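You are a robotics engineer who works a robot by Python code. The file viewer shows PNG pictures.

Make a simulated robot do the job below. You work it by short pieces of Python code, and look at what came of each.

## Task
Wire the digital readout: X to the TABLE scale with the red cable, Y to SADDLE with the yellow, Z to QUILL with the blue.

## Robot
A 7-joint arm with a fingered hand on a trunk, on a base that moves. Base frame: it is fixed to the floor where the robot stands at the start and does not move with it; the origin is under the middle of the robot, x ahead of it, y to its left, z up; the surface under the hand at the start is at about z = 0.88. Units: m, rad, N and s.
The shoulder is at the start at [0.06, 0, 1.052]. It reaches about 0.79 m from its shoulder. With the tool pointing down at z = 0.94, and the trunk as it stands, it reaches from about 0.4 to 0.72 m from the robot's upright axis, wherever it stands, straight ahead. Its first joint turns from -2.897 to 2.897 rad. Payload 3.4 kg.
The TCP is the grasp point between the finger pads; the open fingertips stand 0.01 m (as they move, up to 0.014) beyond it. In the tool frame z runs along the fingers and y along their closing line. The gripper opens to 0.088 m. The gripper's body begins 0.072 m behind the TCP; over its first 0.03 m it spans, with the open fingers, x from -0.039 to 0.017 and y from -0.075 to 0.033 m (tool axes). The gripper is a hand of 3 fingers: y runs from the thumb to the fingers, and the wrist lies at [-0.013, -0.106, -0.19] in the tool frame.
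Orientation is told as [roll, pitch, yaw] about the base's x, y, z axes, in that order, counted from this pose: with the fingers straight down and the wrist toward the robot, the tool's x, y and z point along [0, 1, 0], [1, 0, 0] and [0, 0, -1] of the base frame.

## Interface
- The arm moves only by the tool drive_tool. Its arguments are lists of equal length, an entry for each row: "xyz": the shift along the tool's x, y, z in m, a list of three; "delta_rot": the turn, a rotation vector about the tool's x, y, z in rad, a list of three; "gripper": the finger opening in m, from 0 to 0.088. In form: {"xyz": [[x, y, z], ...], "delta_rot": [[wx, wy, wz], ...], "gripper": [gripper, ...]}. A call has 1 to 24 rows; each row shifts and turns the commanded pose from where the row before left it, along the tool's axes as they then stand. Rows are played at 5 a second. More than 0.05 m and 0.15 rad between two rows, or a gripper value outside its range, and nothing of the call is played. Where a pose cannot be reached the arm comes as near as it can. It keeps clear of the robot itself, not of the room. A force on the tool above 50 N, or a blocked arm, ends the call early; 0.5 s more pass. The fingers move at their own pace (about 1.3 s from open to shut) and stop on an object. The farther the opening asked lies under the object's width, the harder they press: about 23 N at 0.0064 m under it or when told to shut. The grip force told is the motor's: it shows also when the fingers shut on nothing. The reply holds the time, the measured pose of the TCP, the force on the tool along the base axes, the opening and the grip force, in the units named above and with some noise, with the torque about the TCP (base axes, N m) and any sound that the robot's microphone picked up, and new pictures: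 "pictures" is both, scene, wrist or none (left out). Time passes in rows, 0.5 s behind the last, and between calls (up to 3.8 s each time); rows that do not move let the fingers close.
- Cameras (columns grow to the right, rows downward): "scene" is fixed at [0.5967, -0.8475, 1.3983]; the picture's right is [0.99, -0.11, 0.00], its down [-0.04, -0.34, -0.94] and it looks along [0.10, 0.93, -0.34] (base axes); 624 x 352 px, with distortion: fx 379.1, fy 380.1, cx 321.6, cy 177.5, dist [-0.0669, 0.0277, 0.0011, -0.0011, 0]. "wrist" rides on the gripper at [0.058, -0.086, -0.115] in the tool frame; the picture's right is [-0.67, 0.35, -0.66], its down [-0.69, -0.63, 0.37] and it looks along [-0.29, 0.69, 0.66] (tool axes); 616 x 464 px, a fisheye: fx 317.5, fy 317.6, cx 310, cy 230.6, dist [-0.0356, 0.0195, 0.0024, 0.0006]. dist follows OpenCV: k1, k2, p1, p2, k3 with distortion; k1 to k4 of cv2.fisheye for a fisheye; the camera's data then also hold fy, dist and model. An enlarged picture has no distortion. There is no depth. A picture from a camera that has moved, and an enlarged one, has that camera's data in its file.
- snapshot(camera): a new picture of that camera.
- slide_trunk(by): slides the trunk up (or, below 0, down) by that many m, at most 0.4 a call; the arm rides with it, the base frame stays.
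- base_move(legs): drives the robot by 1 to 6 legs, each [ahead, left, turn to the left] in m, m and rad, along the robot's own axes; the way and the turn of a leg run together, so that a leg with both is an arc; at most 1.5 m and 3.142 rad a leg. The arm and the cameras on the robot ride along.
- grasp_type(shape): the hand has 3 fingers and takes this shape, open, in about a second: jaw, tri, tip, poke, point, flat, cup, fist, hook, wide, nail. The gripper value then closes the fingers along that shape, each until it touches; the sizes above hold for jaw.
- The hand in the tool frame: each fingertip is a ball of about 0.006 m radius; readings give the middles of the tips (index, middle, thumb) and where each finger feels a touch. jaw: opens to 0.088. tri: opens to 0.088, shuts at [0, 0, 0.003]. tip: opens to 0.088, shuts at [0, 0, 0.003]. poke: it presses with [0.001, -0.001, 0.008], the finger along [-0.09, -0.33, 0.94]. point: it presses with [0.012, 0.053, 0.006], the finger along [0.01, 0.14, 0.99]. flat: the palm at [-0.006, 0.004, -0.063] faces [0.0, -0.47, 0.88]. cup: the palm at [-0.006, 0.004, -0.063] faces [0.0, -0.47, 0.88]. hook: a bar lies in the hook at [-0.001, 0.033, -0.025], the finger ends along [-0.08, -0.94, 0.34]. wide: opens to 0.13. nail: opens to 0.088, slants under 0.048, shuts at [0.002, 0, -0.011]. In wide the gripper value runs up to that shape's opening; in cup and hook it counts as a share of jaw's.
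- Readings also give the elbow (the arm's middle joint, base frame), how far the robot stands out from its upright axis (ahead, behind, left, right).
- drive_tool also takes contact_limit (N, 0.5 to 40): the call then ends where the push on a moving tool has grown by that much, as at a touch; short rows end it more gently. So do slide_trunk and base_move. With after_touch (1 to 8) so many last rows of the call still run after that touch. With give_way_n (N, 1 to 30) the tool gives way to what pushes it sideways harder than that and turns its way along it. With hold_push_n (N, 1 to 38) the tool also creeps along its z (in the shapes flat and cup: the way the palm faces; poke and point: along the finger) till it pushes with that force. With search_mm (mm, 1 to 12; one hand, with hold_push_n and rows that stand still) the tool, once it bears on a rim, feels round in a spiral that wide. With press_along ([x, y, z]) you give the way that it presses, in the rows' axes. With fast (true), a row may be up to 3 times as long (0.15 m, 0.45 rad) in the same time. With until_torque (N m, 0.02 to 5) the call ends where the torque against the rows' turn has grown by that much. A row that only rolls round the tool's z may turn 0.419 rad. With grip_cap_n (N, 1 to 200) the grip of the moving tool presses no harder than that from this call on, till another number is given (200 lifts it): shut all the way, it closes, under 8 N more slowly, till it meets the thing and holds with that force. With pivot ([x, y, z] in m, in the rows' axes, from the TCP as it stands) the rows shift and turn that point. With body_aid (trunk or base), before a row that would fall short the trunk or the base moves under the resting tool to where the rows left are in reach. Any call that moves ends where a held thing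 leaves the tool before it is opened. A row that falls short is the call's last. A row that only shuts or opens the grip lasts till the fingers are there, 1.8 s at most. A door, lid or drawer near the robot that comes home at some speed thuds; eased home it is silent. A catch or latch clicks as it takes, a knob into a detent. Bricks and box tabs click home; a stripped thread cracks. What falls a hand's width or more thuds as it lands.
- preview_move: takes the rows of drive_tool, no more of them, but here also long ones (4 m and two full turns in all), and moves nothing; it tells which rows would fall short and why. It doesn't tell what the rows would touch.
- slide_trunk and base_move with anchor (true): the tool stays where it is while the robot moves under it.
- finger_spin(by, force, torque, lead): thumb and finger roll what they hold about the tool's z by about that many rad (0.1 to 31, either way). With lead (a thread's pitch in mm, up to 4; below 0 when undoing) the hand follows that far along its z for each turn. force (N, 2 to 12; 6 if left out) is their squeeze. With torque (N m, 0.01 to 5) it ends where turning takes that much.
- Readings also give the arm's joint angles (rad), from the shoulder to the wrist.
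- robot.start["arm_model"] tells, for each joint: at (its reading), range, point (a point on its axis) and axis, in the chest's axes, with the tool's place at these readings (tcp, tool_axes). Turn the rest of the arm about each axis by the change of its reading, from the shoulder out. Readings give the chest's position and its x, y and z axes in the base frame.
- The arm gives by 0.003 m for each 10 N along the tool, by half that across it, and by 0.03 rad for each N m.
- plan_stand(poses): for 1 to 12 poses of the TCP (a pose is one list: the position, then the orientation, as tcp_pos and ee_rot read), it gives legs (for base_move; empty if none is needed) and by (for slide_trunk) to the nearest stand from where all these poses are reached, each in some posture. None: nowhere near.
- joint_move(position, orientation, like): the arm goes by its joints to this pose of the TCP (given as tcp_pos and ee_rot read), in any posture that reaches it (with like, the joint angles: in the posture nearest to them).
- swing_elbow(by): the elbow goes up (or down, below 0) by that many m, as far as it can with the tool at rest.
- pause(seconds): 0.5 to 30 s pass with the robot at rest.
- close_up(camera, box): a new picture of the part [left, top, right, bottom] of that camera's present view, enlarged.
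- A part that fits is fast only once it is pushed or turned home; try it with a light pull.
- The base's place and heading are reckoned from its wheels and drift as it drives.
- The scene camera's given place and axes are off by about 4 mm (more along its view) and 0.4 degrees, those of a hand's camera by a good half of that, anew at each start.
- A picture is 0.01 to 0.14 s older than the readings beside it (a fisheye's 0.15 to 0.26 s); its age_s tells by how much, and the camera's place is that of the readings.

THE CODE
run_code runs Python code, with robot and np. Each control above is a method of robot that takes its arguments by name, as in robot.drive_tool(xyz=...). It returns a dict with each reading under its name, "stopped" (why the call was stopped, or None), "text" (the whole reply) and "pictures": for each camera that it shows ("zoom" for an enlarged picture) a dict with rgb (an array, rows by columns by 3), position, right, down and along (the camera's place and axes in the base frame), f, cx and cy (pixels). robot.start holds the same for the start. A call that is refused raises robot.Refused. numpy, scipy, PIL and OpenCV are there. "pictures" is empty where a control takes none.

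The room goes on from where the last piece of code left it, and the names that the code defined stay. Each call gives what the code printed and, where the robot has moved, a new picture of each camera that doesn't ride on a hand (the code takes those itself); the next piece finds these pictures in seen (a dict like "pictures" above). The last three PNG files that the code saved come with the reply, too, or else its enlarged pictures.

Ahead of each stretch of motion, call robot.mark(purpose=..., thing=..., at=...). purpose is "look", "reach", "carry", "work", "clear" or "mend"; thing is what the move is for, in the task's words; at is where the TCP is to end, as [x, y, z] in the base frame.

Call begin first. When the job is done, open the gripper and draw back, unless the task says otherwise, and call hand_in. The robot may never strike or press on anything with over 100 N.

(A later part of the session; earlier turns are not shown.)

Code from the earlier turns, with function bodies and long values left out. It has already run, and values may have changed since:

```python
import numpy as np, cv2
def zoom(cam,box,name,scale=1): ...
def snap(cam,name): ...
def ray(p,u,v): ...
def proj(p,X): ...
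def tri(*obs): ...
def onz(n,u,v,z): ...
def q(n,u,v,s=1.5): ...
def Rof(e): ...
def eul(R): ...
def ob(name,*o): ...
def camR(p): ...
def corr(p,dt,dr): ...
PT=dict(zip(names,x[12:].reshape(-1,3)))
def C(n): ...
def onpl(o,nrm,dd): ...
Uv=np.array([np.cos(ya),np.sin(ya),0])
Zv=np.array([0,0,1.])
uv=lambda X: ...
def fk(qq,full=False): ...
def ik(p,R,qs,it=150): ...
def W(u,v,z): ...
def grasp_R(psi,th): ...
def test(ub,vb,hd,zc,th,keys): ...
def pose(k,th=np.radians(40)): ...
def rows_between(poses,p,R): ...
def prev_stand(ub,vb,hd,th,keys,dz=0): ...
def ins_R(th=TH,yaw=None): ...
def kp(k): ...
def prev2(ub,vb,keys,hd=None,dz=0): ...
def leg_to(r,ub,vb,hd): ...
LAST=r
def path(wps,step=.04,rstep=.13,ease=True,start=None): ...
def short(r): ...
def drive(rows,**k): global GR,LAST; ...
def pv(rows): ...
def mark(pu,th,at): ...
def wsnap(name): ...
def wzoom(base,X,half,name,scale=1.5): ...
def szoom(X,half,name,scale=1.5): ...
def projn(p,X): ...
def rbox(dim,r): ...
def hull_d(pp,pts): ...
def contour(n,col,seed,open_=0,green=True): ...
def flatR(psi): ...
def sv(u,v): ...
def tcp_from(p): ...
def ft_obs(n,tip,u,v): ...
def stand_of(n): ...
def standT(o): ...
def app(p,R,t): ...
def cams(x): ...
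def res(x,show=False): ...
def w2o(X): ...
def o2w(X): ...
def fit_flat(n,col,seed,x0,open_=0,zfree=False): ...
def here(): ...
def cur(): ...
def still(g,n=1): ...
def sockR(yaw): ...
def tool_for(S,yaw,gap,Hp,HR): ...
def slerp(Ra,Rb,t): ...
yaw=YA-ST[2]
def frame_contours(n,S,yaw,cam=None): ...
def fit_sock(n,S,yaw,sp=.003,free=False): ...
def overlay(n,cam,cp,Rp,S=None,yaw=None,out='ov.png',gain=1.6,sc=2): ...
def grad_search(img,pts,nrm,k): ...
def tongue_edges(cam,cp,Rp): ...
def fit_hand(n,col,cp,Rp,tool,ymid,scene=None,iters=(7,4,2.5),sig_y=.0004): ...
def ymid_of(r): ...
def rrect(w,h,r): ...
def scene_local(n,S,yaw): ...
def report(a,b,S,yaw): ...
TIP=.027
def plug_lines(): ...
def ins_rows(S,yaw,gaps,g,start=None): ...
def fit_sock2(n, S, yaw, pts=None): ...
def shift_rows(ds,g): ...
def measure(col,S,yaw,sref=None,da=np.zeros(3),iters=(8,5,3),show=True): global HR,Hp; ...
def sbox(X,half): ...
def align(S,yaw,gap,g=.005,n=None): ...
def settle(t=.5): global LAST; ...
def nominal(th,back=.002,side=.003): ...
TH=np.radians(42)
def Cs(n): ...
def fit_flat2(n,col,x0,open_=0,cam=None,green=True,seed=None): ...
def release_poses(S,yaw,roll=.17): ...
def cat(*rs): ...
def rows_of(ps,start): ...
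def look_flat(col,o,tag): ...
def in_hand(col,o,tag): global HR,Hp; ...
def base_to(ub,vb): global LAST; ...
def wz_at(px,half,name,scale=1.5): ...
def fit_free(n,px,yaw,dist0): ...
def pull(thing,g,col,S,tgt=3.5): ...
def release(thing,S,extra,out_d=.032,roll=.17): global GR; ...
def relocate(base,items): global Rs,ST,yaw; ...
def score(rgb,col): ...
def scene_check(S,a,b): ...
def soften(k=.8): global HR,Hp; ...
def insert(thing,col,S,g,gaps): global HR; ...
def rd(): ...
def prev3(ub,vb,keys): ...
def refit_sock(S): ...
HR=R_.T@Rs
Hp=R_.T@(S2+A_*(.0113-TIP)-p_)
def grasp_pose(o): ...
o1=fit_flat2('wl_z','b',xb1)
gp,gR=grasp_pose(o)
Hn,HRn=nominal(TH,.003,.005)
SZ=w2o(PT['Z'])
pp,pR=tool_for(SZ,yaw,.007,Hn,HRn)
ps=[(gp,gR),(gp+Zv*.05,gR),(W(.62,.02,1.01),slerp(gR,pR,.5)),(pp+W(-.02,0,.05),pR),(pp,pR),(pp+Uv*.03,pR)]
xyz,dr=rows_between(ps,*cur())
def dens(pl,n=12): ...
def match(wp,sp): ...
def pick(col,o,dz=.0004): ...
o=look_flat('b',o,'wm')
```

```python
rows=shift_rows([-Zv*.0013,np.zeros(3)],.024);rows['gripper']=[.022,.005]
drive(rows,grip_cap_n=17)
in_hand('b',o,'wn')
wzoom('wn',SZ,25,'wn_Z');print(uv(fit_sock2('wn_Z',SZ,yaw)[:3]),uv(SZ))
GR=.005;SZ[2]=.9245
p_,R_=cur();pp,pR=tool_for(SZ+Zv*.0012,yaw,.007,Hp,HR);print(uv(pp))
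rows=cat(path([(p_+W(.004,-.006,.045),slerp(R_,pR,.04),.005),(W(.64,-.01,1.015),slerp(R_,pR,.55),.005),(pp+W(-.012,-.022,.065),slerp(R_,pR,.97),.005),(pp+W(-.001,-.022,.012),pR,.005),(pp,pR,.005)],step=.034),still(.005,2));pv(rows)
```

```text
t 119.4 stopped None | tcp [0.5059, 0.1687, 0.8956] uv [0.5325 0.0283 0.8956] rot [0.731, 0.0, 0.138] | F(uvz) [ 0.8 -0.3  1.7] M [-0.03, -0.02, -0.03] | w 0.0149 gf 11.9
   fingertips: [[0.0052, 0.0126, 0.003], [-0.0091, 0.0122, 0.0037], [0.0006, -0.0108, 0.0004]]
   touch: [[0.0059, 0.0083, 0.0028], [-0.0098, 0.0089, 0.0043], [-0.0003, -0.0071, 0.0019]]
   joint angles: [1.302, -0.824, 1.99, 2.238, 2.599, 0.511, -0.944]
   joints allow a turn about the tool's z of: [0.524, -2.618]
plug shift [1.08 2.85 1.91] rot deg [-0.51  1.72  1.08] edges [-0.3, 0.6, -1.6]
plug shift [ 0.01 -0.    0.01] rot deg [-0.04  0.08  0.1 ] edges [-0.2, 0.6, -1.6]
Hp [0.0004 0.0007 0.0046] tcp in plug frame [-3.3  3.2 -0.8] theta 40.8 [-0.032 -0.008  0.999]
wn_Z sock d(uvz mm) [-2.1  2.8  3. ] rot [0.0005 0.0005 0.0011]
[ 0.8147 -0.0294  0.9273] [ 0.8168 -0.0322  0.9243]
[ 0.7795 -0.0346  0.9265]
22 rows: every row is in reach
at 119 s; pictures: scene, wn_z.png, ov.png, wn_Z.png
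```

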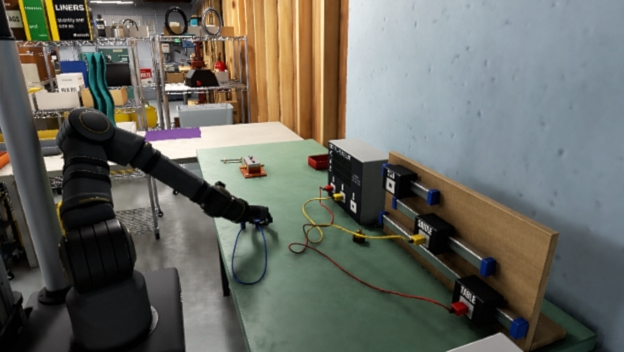

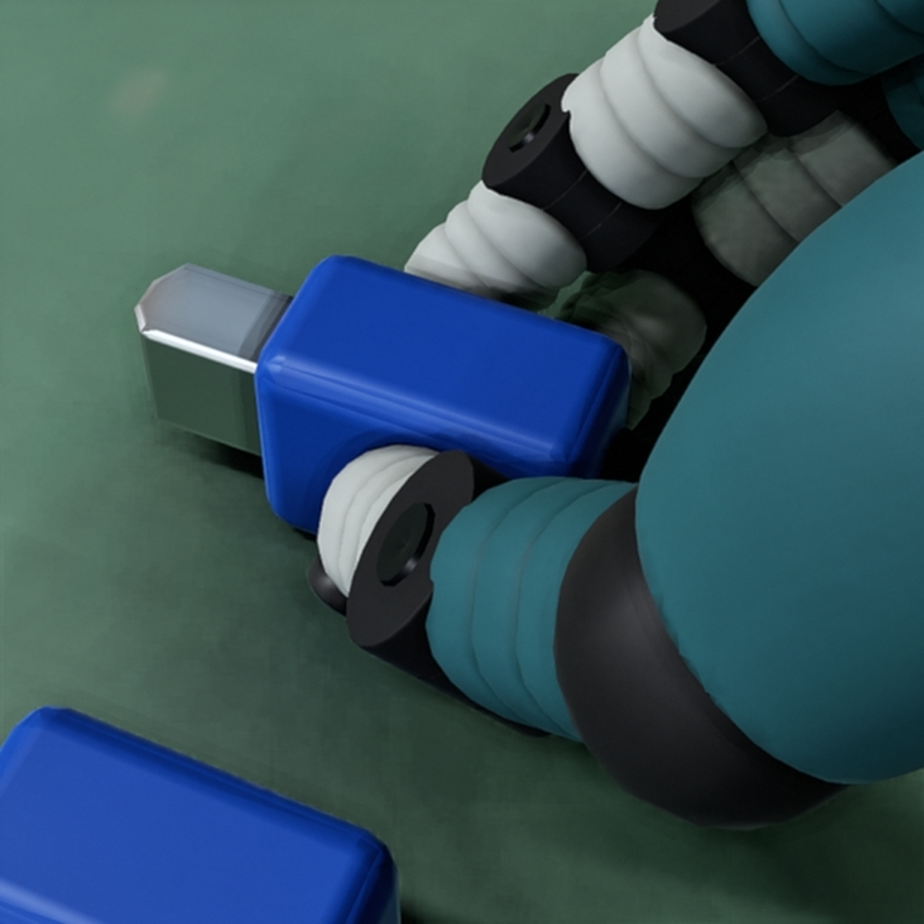

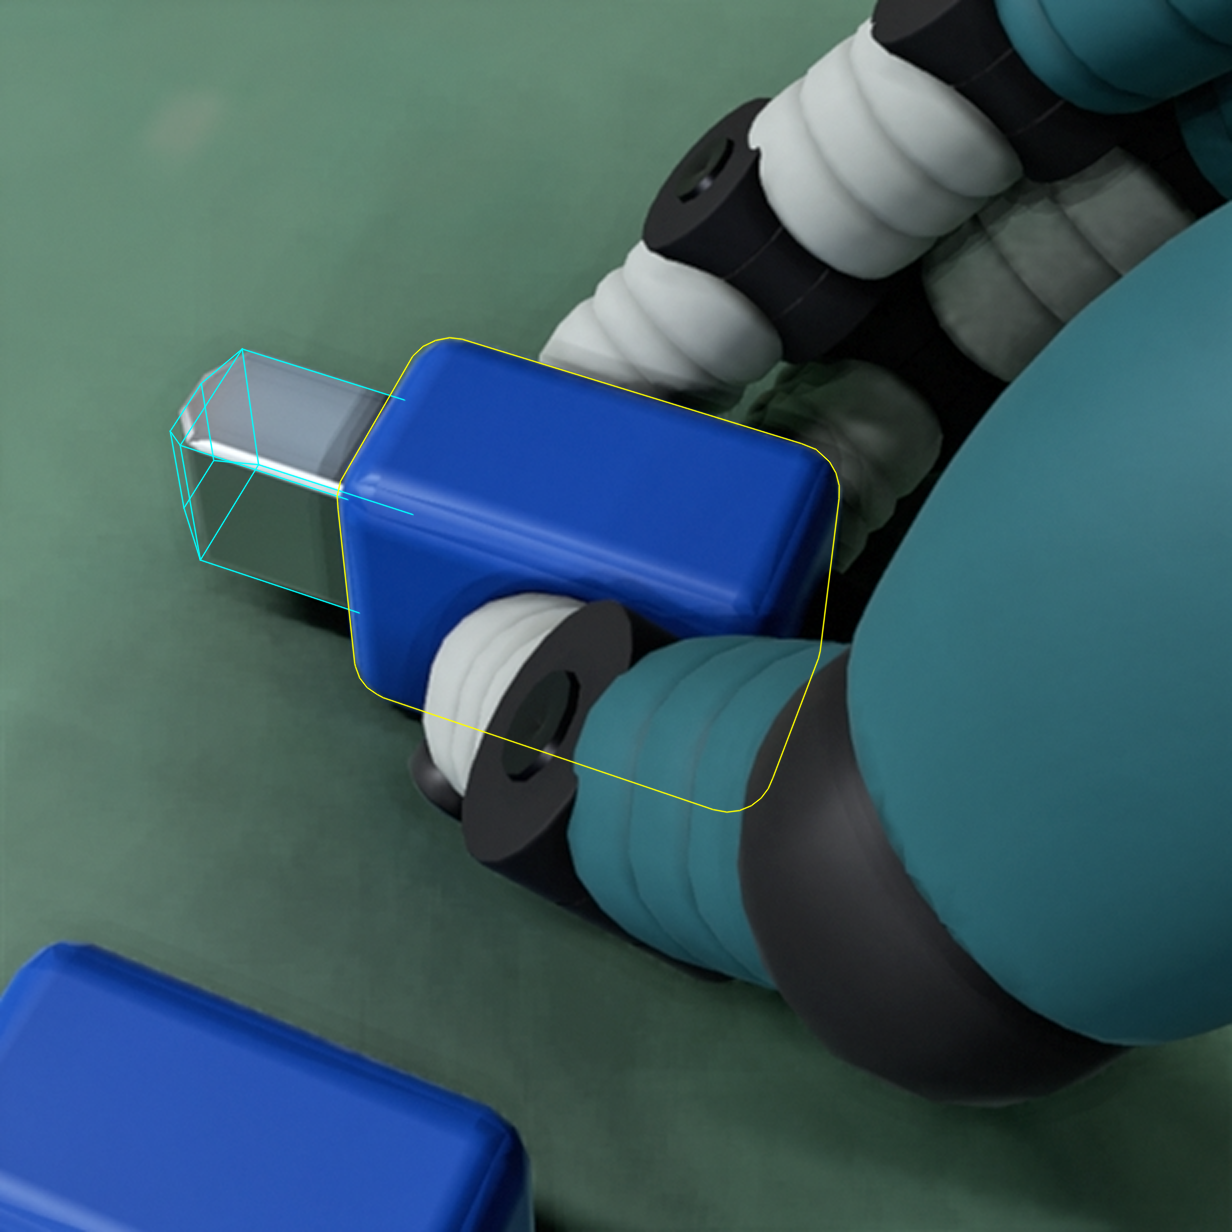

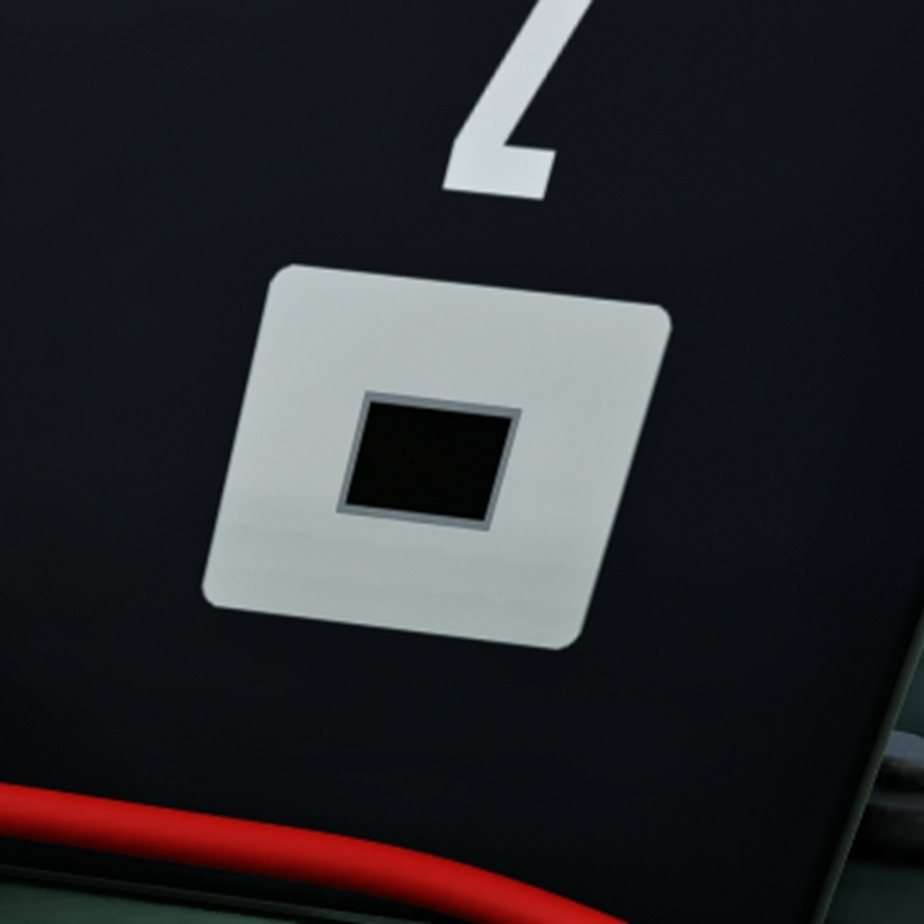

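```python
mark('carry','blue cable plug to socket Z',tool_for(SZ,yaw,-.013,Hp,HR)[0])
drive(rows)
zoom('scene',[215,170,430,295],'s_c',1.5)
S1,a,b=measure('b',SZ,yaw);S1=refit_sock(S1);report(a,b,S1,yaw)
```

```text
t 124.3 stopped None | tcp [0.7614, 0.1734, 0.9234] uv [ 0.7801 -0.0349  0.9234] rot [-1.074, 1.536, -3.112] | F(uvz) [ 0.5 -0.5  0.3] M [-0.03, 0.0, -0.01] | w 0.0128 gf 11.6
   mean force: [0.29, -0.06, -0.41]
   fingertips: [[0.0052, 0.0126, 0.003], [-0.0091, 0.0122, 0.0037], [-0.0003, -0.0108, 0.0023]]
   touch: [[0.0055, 0.0078, 0.0034], [-0.0082, 0.0082, 0.0036], [0.0, -0.007, 0.0018]]
   joint angles: [2.253, -1.101, 2.22, 1.382, 1.986, 0.892, 1.517]
   joints allow a turn about the tool's z of: [1.396, -0.873]
w34_z sock d(uvz mm) [-0.5  0.4  0.1] rot [ 0.0013 -0.0001  0.0075]
plug shift [ 0.31 -0.89 -0.24] rot deg [ 0.66 -0.73  0.91] edges [0.0, 0.1, -1.4]
plug shift [ 0.   -0.01  0.01] rot deg [-0.    0.    0.02] edges [0.0, 0.1, -1.3]
tip rel. hole (along, right, down) mm [-4.64  1.07  2.84] rot deg [ 0.59 -0.98  1.07]
Hp [0.     0.0005 0.0055] tcp uv [ 0.781  -0.0357  0.9228]
refit [ 0.2  0.4 -0.2] [0.0036 0.0027 0.01  ] 49 102 [-0.63  0.03  0.33]
tip rel. hole (along, right, down) mm [-4.82  1.48  2.6 ] rot deg [ 0.59 -0.98  1.07]
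at 124 s; pictures: scene, s_c.png, w34.png, ov.png
```

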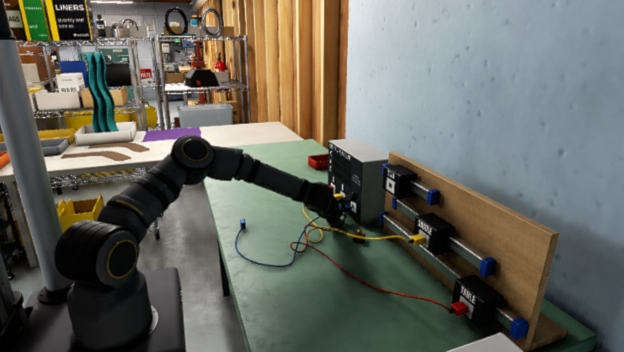

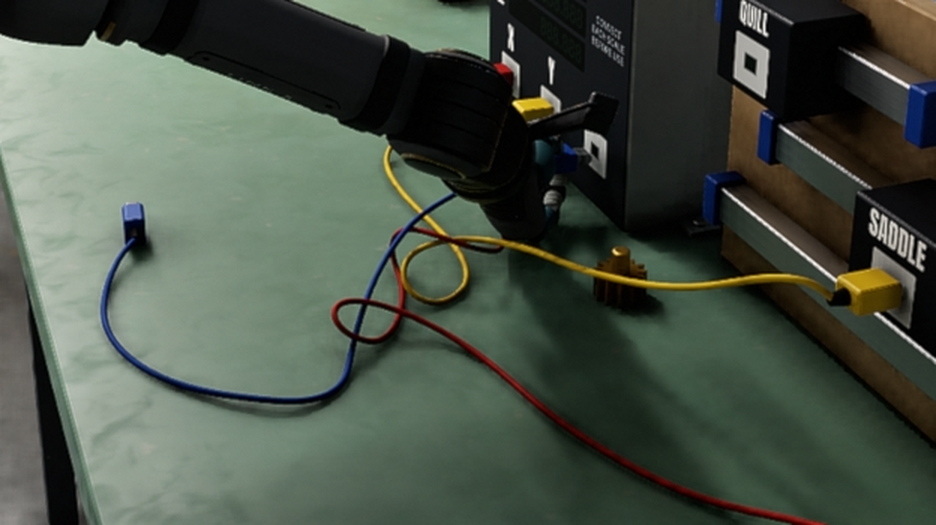

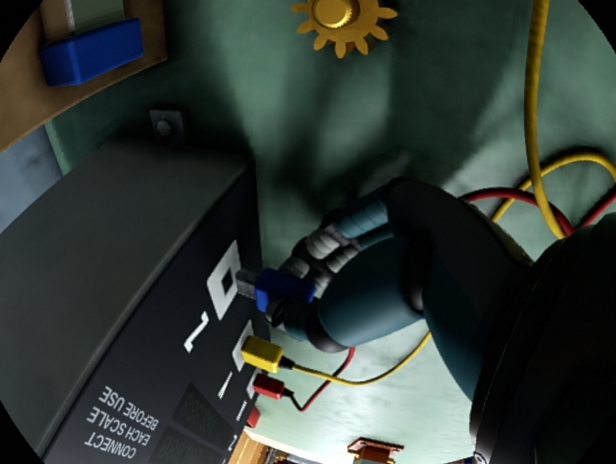

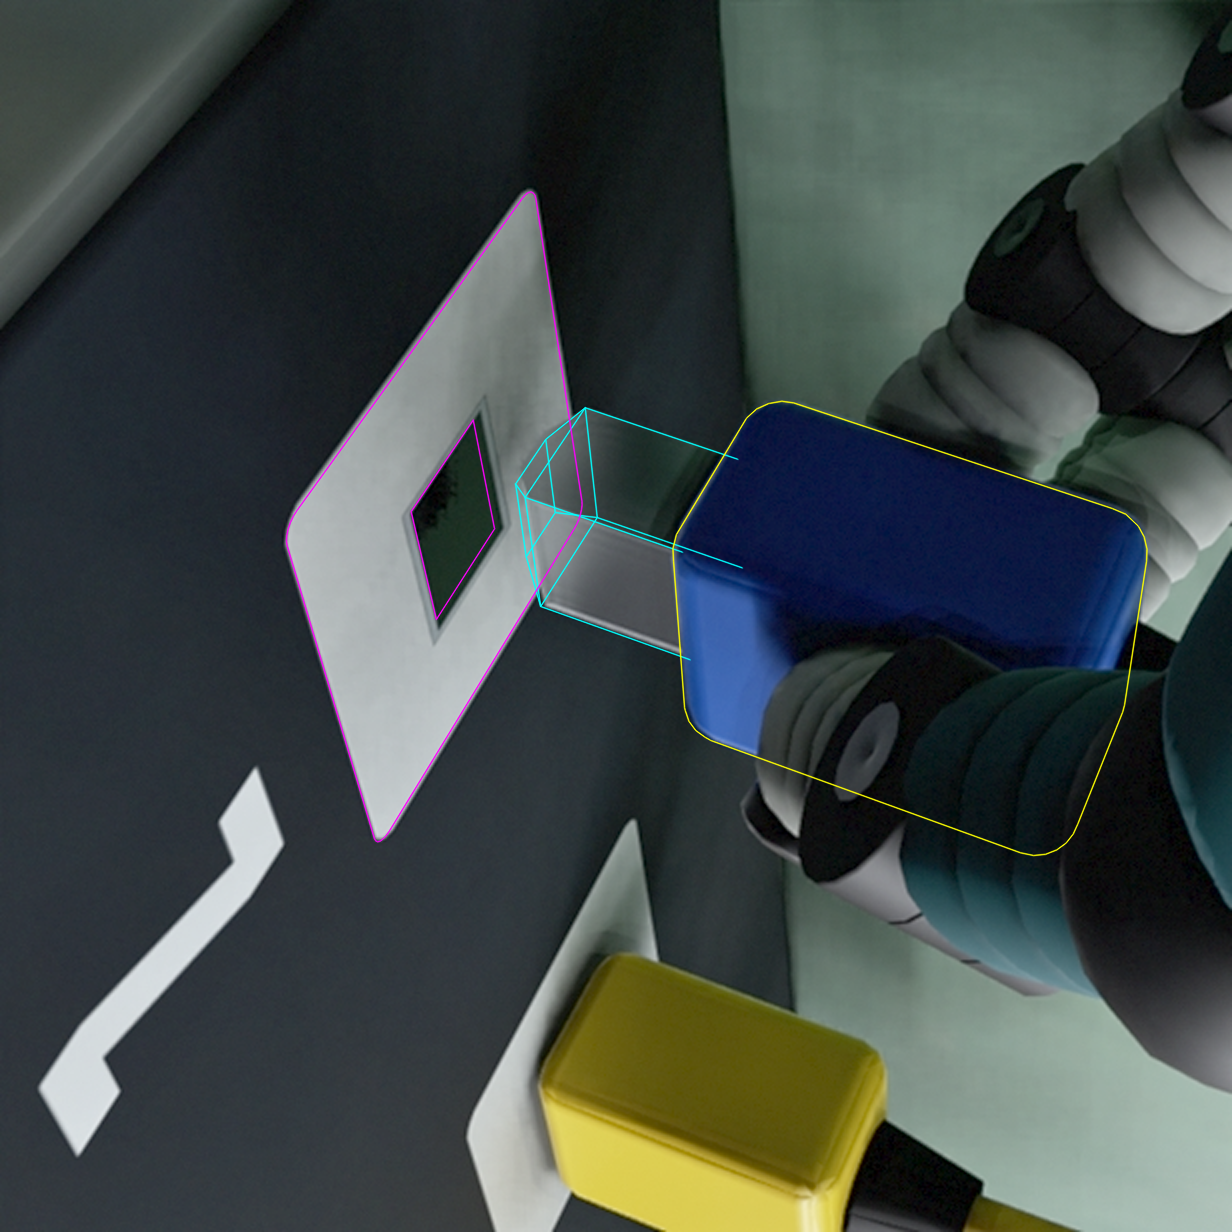

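```python
yaw+=.007;Rs=sockR(yaw)
soften(.85)
mark('work','blue cable plug into socket Z',tool_for(S1,yaw,-.013,Hp,HR)[0])
drive(cat(align(S1,yaw,.002,.005,2),still(.005,2)))
S1,a,b=measure('b',S1,yaw);S1b=refit_sock(S1);report(a,b,S1b,yaw);scene_check(S1,a,b)
```

```text
t 125.7 stopped None | tcp [0.7641, 0.1745, 0.9263] uv [ 0.783  -0.0346  0.9263] rot [-0.759, 1.552, -2.777] | F(uvz) [-0.4 -0.6 -0.9] M [-0.01, 0.01, -0.02] | w 0.0122 gf 12.0
   mean force: [0.0, -0.01, 0.02]
   fingertips: [[0.005, 0.0114, 0.003], [-0.0091, 0.0122, 0.0037], [-0.0003, -0.0108, 0.0023]]
   touch: [[0.0051, 0.0083, 0.0032], [-0.0085, 0.0082, 0.0026], [0.0005, -0.0077, 0.0016]]
   joint angles: [2.264, -1.108, 2.215, 1.363, 1.981, 0.901, 1.501]
   joints allow a turn about the tool's z of: [1.396, -0.873]
w35_z sock d(uvz mm) [-0.  -1.2 -0.1] rot [0.0019 0.0005 0.0014]
plug shift [ 0.3   0.   -0.14] rot deg [-0.28  1.17  0.05] edges [0.1, 0.3, -1.1]
plug shift [ 0.   -0.    0.01] rot deg [-0.04  0.04  0.05] edges [0.1, 0.3, -1.1]
tip rel. hole (along, right, down) mm [-2.48 -0.1  -1.62] rot deg [-0.38  1.42  0.17]
Hp [0.0003 0.0004 0.0056] tcp uv [ 0.7831 -0.036   0.9257]
refit [ 0.3  0.5 -0.2] [ 0.0078 -0.0024  0.0046] 51 103 [-1.04  0.07  0.46]
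tip rel. hole (along, right, down) mm [-2.74  0.42 -1.84] rot deg [-0.38  1.42  0.17]
scene shift [ 3.1 -2. ] [-29.5  -0.5   2.2]
at 126 s; pictures: scene, w35.png, ov.png, ov2.png
```

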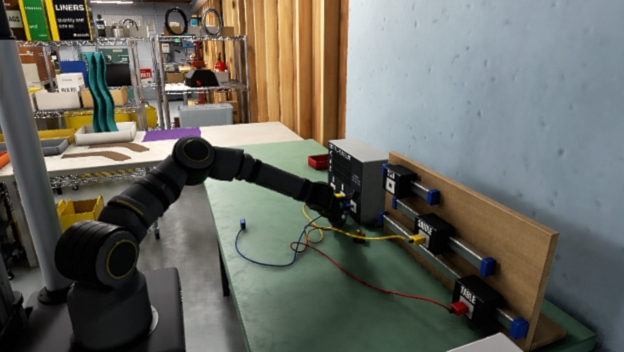

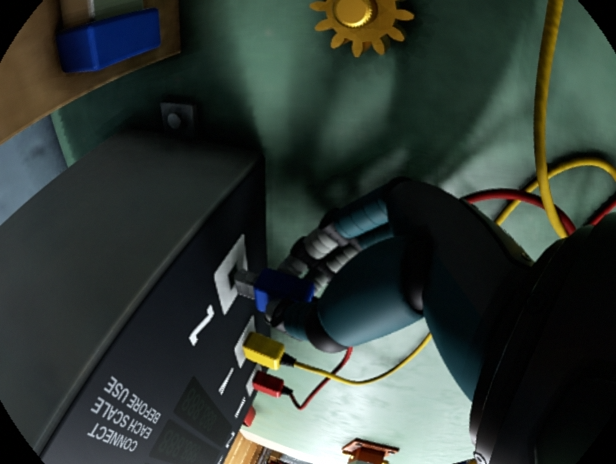

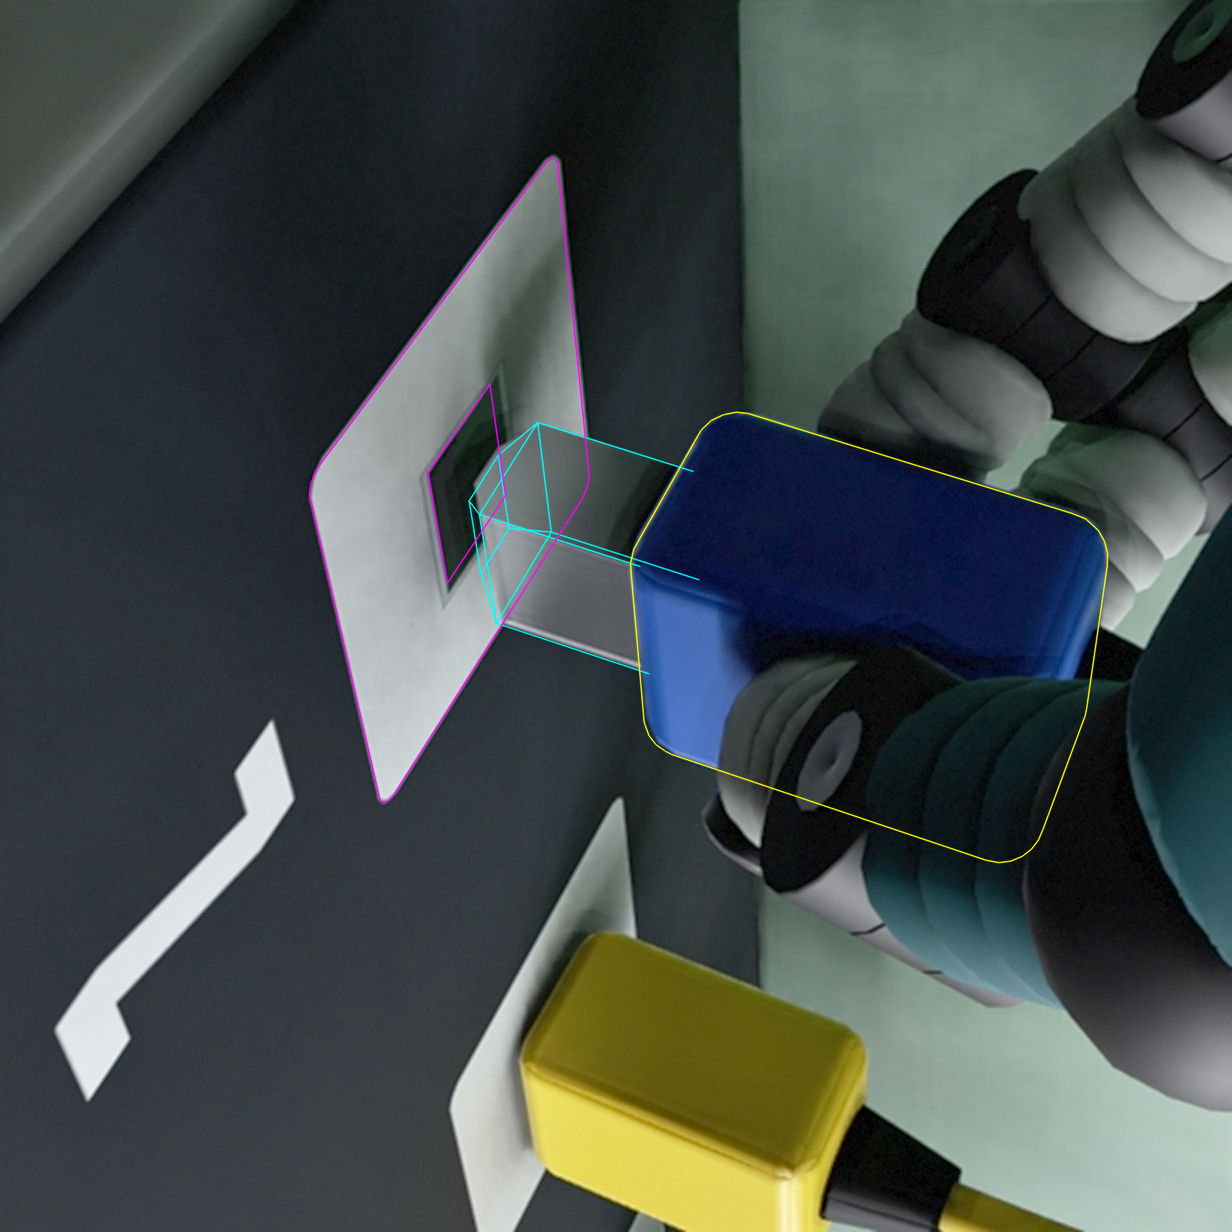

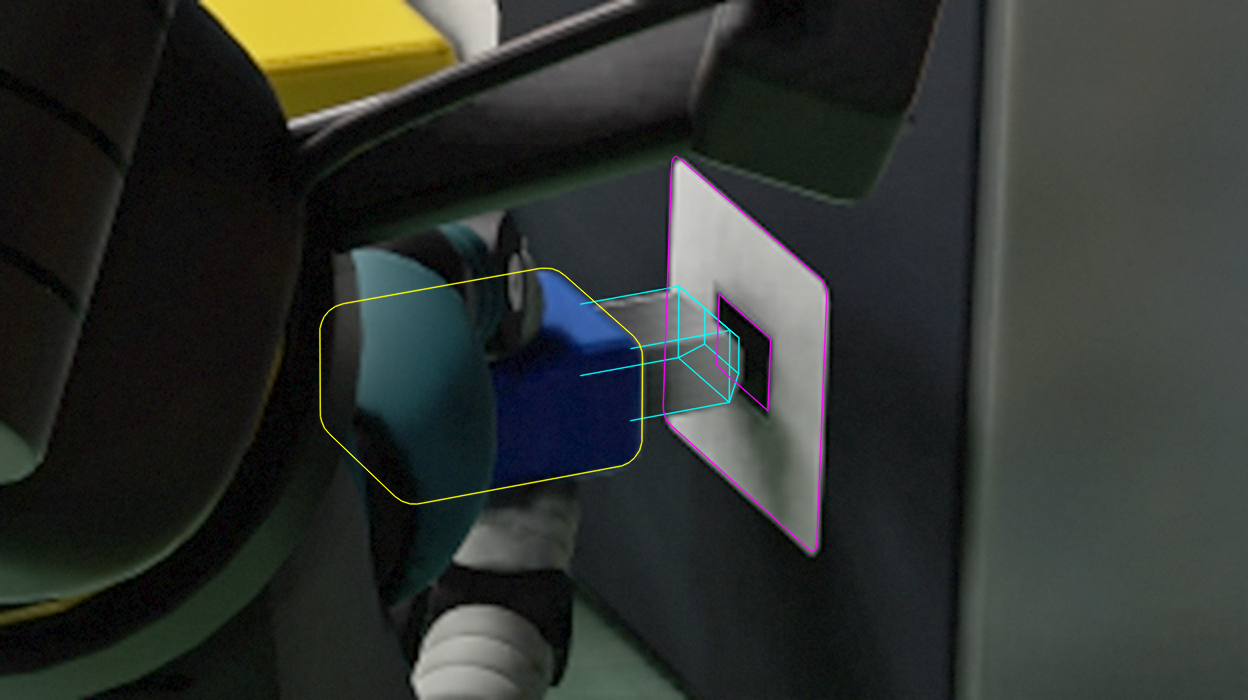

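```python
def insert(thing,col,S,g,gaps):
    soften();mark('work',thing,tool_for(S,yaw,-.013,Hp,HR)[0]);u0=np.array(LAST['tcp_pos'])@Rs[:,0];p_,R_=cur();d0=(p_+R_@(Hp+HR[:,0]*TIP)-S)@Rs[:,0]
    r=drive(ins_rows(S,yaw,gaps,g),contact_limit=5);dep=d0+np.array(r['tcp_pos'])@Rs[:,0]-u0;print('depth by travel',dep)
    if dep>.0045:
        F=-np.array(r['contact_force'])@Rs[:,0];trav=(.013-dep)+(15-F)/1.7*.001;print('travel',trav)
        return drive(shift_rows([(Rs[:,0]*trav-Rs[:,1]*.0014)/8]*8,g),contact_limit=20),True
    return r,False
r,ok=insert('blue cable plug into socket Z','b',S1+Zv*.00015,.005,[.0016,.0008,-.001,-.003,-.005,-.007,-.009,-.011])
S2,a,b=measure('b',S1,yaw,da=-Uv*.002)
```

```text
t 127.9 stopped stopped in row 8: the force on the tool changed by as much as was asked; the commanded pose now lies on the row's line, as far along as the tool got | tcp [0.774, 0.1771, 0.9264] uv [ 0.7932 -0.0347  0.9264] rot [-0.956, 1.538, -2.975] | F(uvz) [ 1.4 -0.5 -0.3] M [-0.01, -0.01, -0.01] | w 0.0114 gf 17.1
   fingertips: [[0.005, 0.0114, 0.003], [-0.0091, 0.0122, 0.0037], [-0.0002, -0.0104, 0.0017]]
   touch: [[0.0055, 0.008, 0.0032], [-0.0088, 0.0092, 0.003], [0.0003, -0.0067, 0.0015]]
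   joint angles: [2.297, -1.134, 2.217, 1.299, 1.957, 0.911, 1.555]
   joints allow a turn about the tool's z of: [1.222, -1.047]
   stopped in row 8: the force on the tool changed by as much as was asked; the commanded pose now lies on the row's line, as far along as the tool got
depth by travel 0.007756186853239422
travel 0.014906662939080143
t 129.9 stopped None | tcp [0.7813, 0.1799, 0.9242] uv [ 0.801  -0.034   0.9242] rot [-0.95, 1.528, -2.959] | F(uvz) [-14.2  -2.9   0.1] M [0.01, 0.06, 0.03] | w 0.0113 gf 17.2
   fingertips: [[0.0059, 0.0105, 0.0031], [-0.0091, 0.0122, 0.0037], [-0.0016, -0.0102, 0.0028]]
   touch: [[0.0049, 0.0079, 0.0025], [-0.0091, 0.0079, 0.0034], [-0.0021, -0.0068, 0.0016]]
   joint angles: [2.337, -1.169, 2.218, 1.215, 1.934, 0.922, 1.602]
   joints allow a turn about the tool's z of: [0.873, -1.047]
   heard: snap
w36_z sock d(uvz mm) [ 1.1 -0.9 -0. ] rot [ 0.0019 -0.0012  0.0012]
plug shift [-0.5  -0.03  0.43] rot deg [0.64 1.76 2.93] edges [1.3, 0.9, 0.9]
plug shift [-0.    0.05 -0.02] rot deg [-0.29  0.24  0.21] edges [1.2, -0.3, 0.6]
tip rel. hole (along, right, down) mm [10.16 -0.14 -0.04] rot deg [0.32 1.79 2.87]
Hp [-0.0016  0.0008  0.0039] tcp uv [ 0.7994 -0.0358  0.9242]
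at 130 s; pictures: scene, w36.png, ov.png
```

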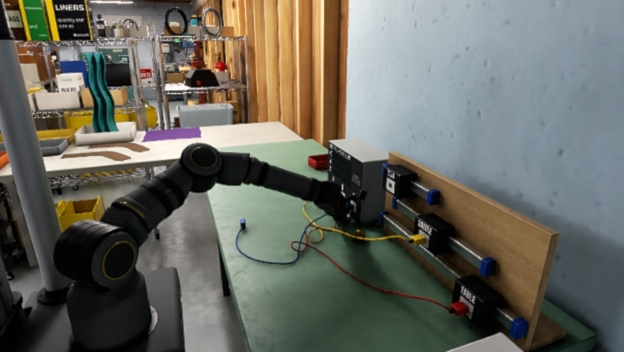

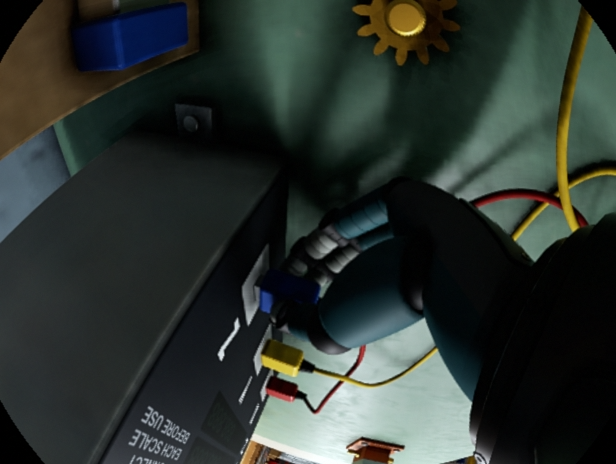

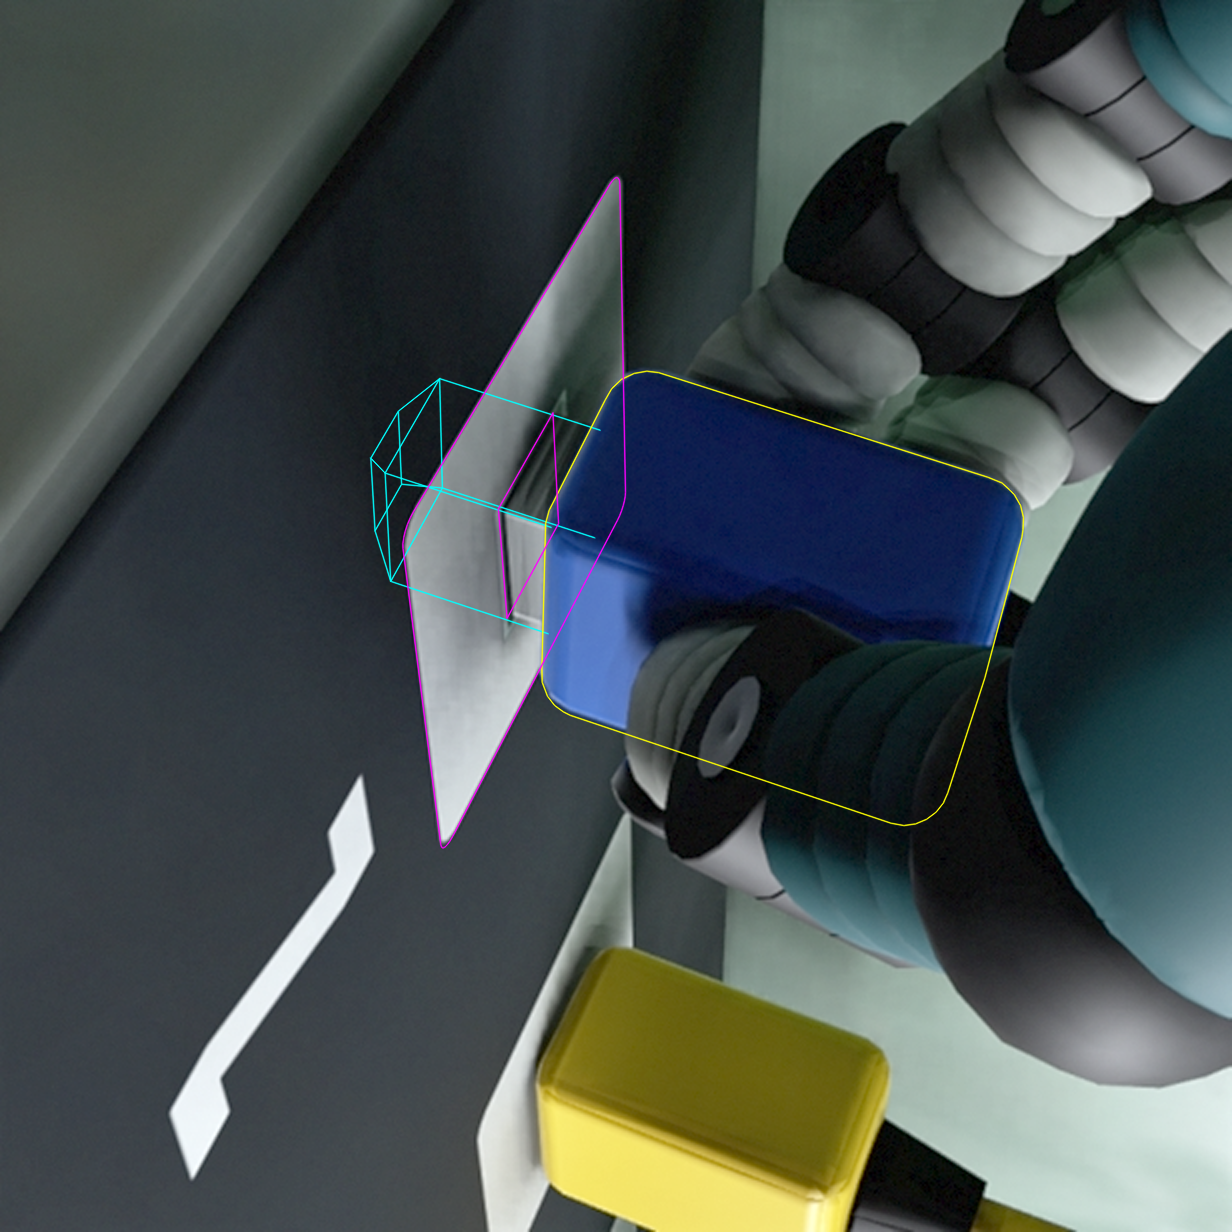

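```python
r=settle()
print(cur())
S2,a,b=measure('b',S2,yaw)
print(S2,a,b)
```

```text
t 130.4 stopped None | tcp [0.7815, 0.1798, 0.9243] uv [ 0.8012 -0.0341  0.9243] rot [-0.941, 1.529, -2.948] | F(uvz) [-13.9  -3.6   0.1] M [0.01, 0.04, 0.03] | w 0.0112 gf 17.3
   mean force: [-12.28, -7.48, -0.36]
   fingertips: [[0.0059, 0.0105, 0.0031], [-0.0091, 0.0122, 0.0037], [-0.0016, -0.0102, 0.0028]]
   touch: [[0.0047, 0.0081, 0.0028], [-0.0093, 0.0095, 0.0029], [-0.0006, -0.0064, 0.002]]
   joint angles: [2.339, -1.171, 2.218, 1.215, 1.934, 0.922, 1.602]
(array([0.78040309, 0.17759913, 0.92427803]), array([[ 0.9041186 , -0.04011215,  0.42539461],
       [-0.42606373, -0.00951973,  0.90464307],
       [-0.03223754, -0.99914983, -0.02569729]]))
w37_z sock d(uvz mm) [-2.6 -0.4  0.5] rot [0.0008 0.0004 0.0031]
plug shift [ 0.06  0.03 -0.18] rot deg [-0.42 -0.27 -1.3 ] edges [1.0, -0.2, -0.4]
plug shift [-0.  0.  0.] rot deg [-0.05 -0.06 -0.05] edges [0.5, -0.2, -0.3]
tip rel. hole (along, right, down) mm [12.97 -0.96  0.41] rot deg [-0.2   1.47  1.54]
Hp [-0.0015  0.0006  0.0039] tcp uv [ 0.7995 -0.0359  0.9243]
[0.79468981 0.18368458 0.92472407] [0.7807006  0.18179821 0.92361672] [[ 0.97401697  0.22499966  0.02580869]
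 [ 0.22500648 -0.97435359  0.00267735]
 [ 0.02574919  0.00319934 -0.99966331]]
at 130 s; pictures: scene, w37.png, ov.png
```

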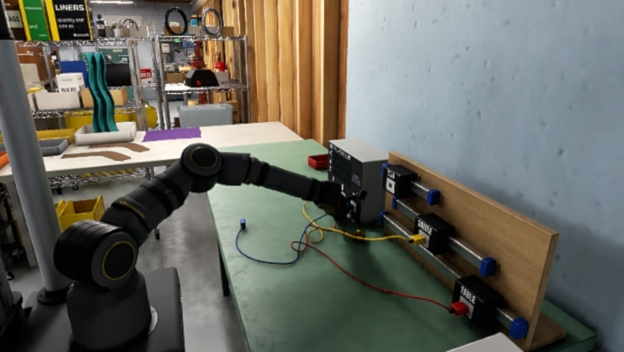

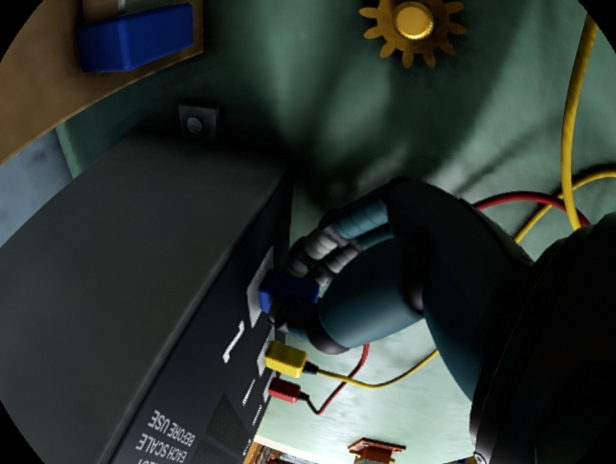

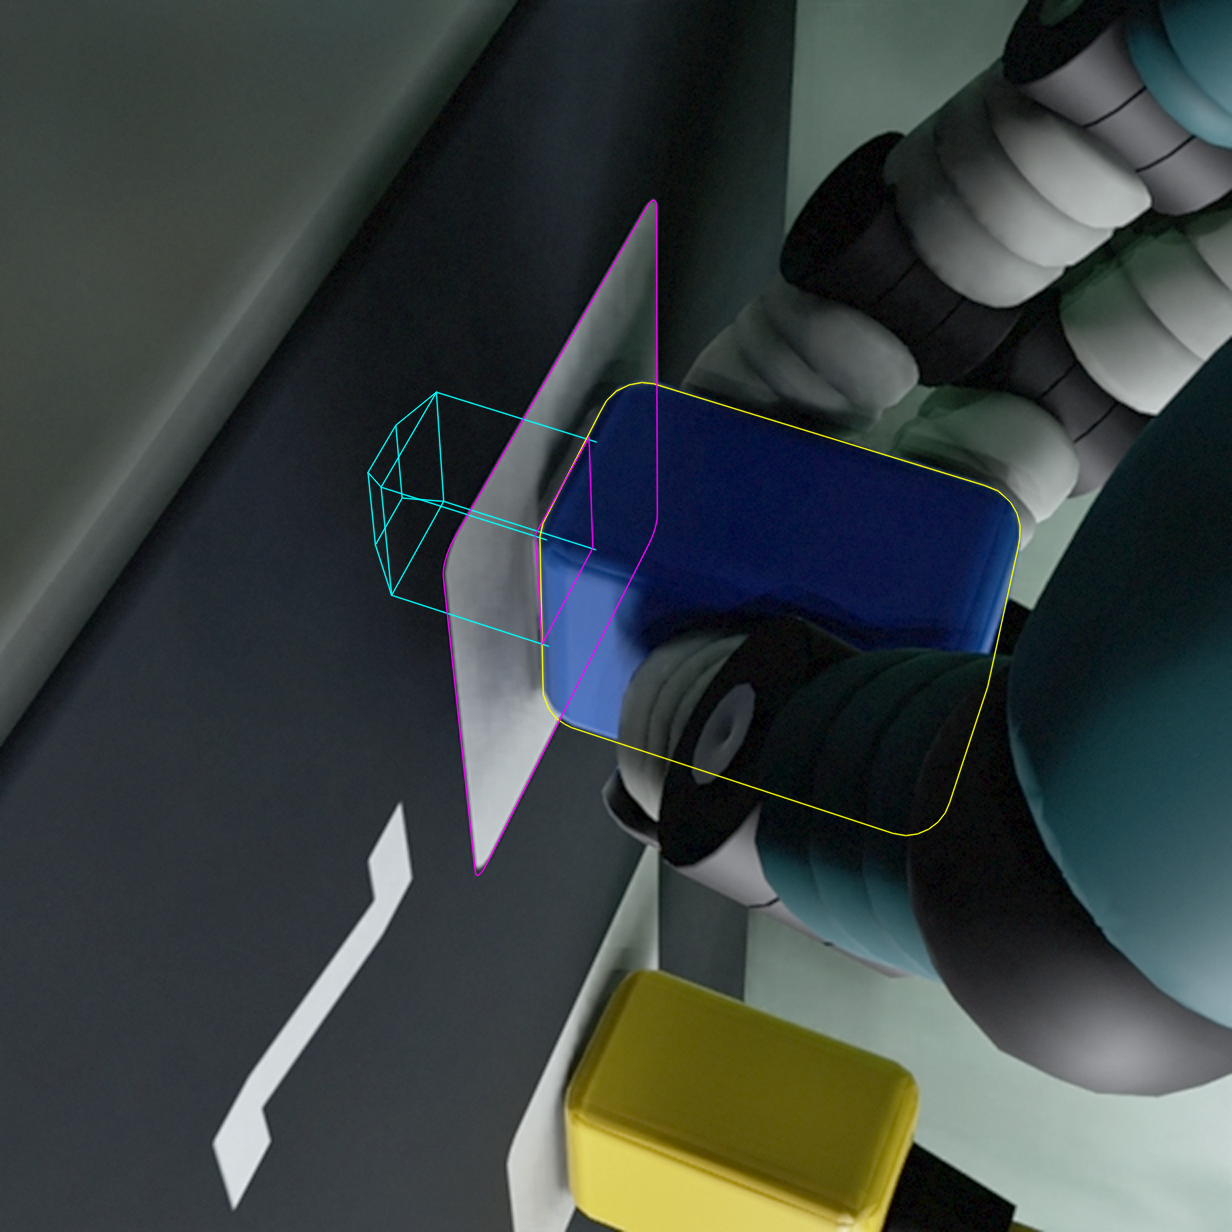

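```python
import inspect
S2,a,b=pull('blue plug in socket Z',.005,'b',S2,4)
```

```text
back 0.010476784142692876
t 131.7 stopped None | tcp [0.7782, 0.1802, 0.9252] uv [ 0.7981 -0.0329  0.9252] rot [-0.885, 1.537, -2.901] | F(uvz) [ 4.9 -1.8 -0.9] M [-0.03, -0.02, -0.04] | w 0.0105 gf 17.0
   mean force: [4.87, -0.73, -0.14]
   fingertips: [[0.0059, 0.0105, 0.0031], [-0.0076, 0.0121, 0.0032], [0.001, -0.0109, 0.0025]]
   touch: [[0.0057, 0.0084, 0.0027], [-0.0096, 0.0077, 0.0035], [0.0001, -0.0069, 0.0017]]
   joint angles: [2.311, -1.148, 2.215, 1.262, 1.946, 0.911, 1.578]
   joints allow a turn about the tool's z of: [1.222, -1.047]
pull N 4.5307204613506205
w38_z sock d(uvz mm) [-0.3  1.1  0. ] rot [ 0.0022 -0.0017  0.0002]
plug shift [-0.15  0.6  -0.23] rot deg [ 0.03 -1.57 -0.78] edges [0.0, -0.6, 0.5]
plug shift [-0.01  0.   -0.01] rot deg [ 0.15 -0.2  -0.1 ] edges [0.4, -0.1, 0.7]
tip rel. hole (along, right, down) mm [12.95 -0.57  0.14] rot deg [-0.09  0.    1.02]
Hp [0.001  0.0003 0.0053] tcp uv [ 0.7964 -0.0348  0.925 ]
at 132 s; pictures: scene, w38.png, ov.png
```

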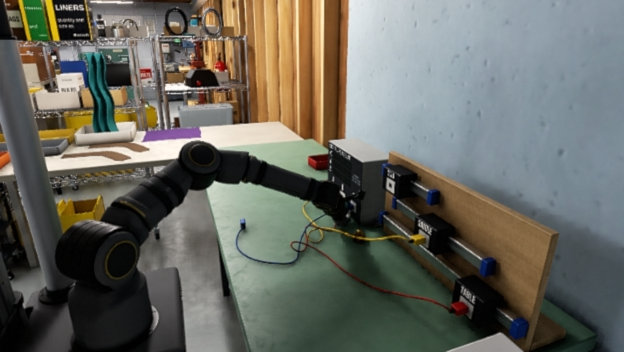

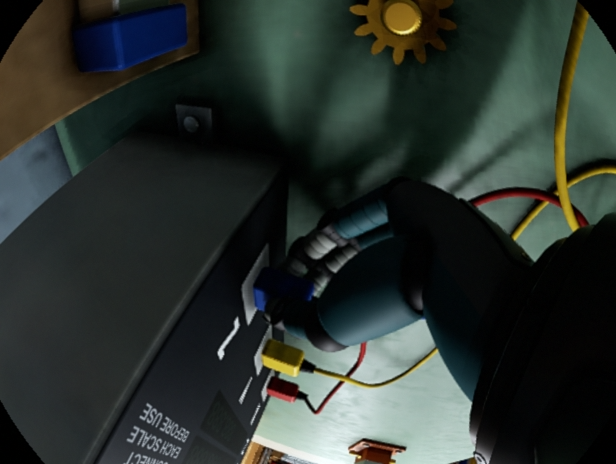

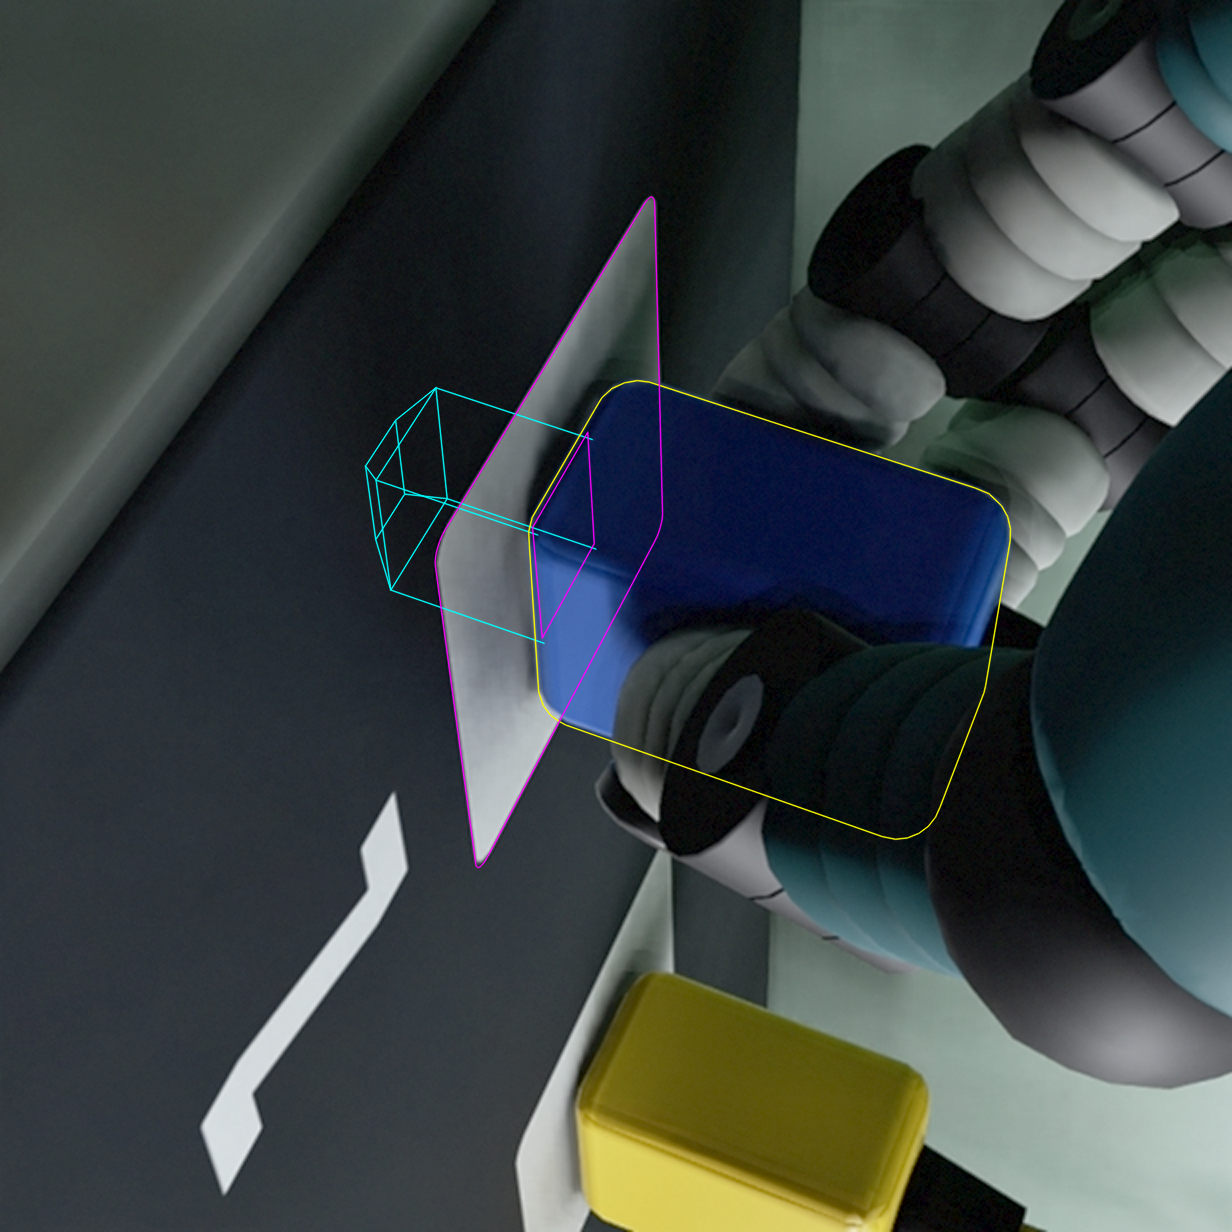

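```python
print(PT['b1'],o1)
szoom(PT['b1'],12,'sb1x')
zoom('scene',[225,185,375,280],'scab',1.5)
```

```text
[0.46326137 0.16928572 0.90200817] [0.4646701  0.16776367 1.70582686]
at 132 s; pictures: sb1x.png, scab.png
```

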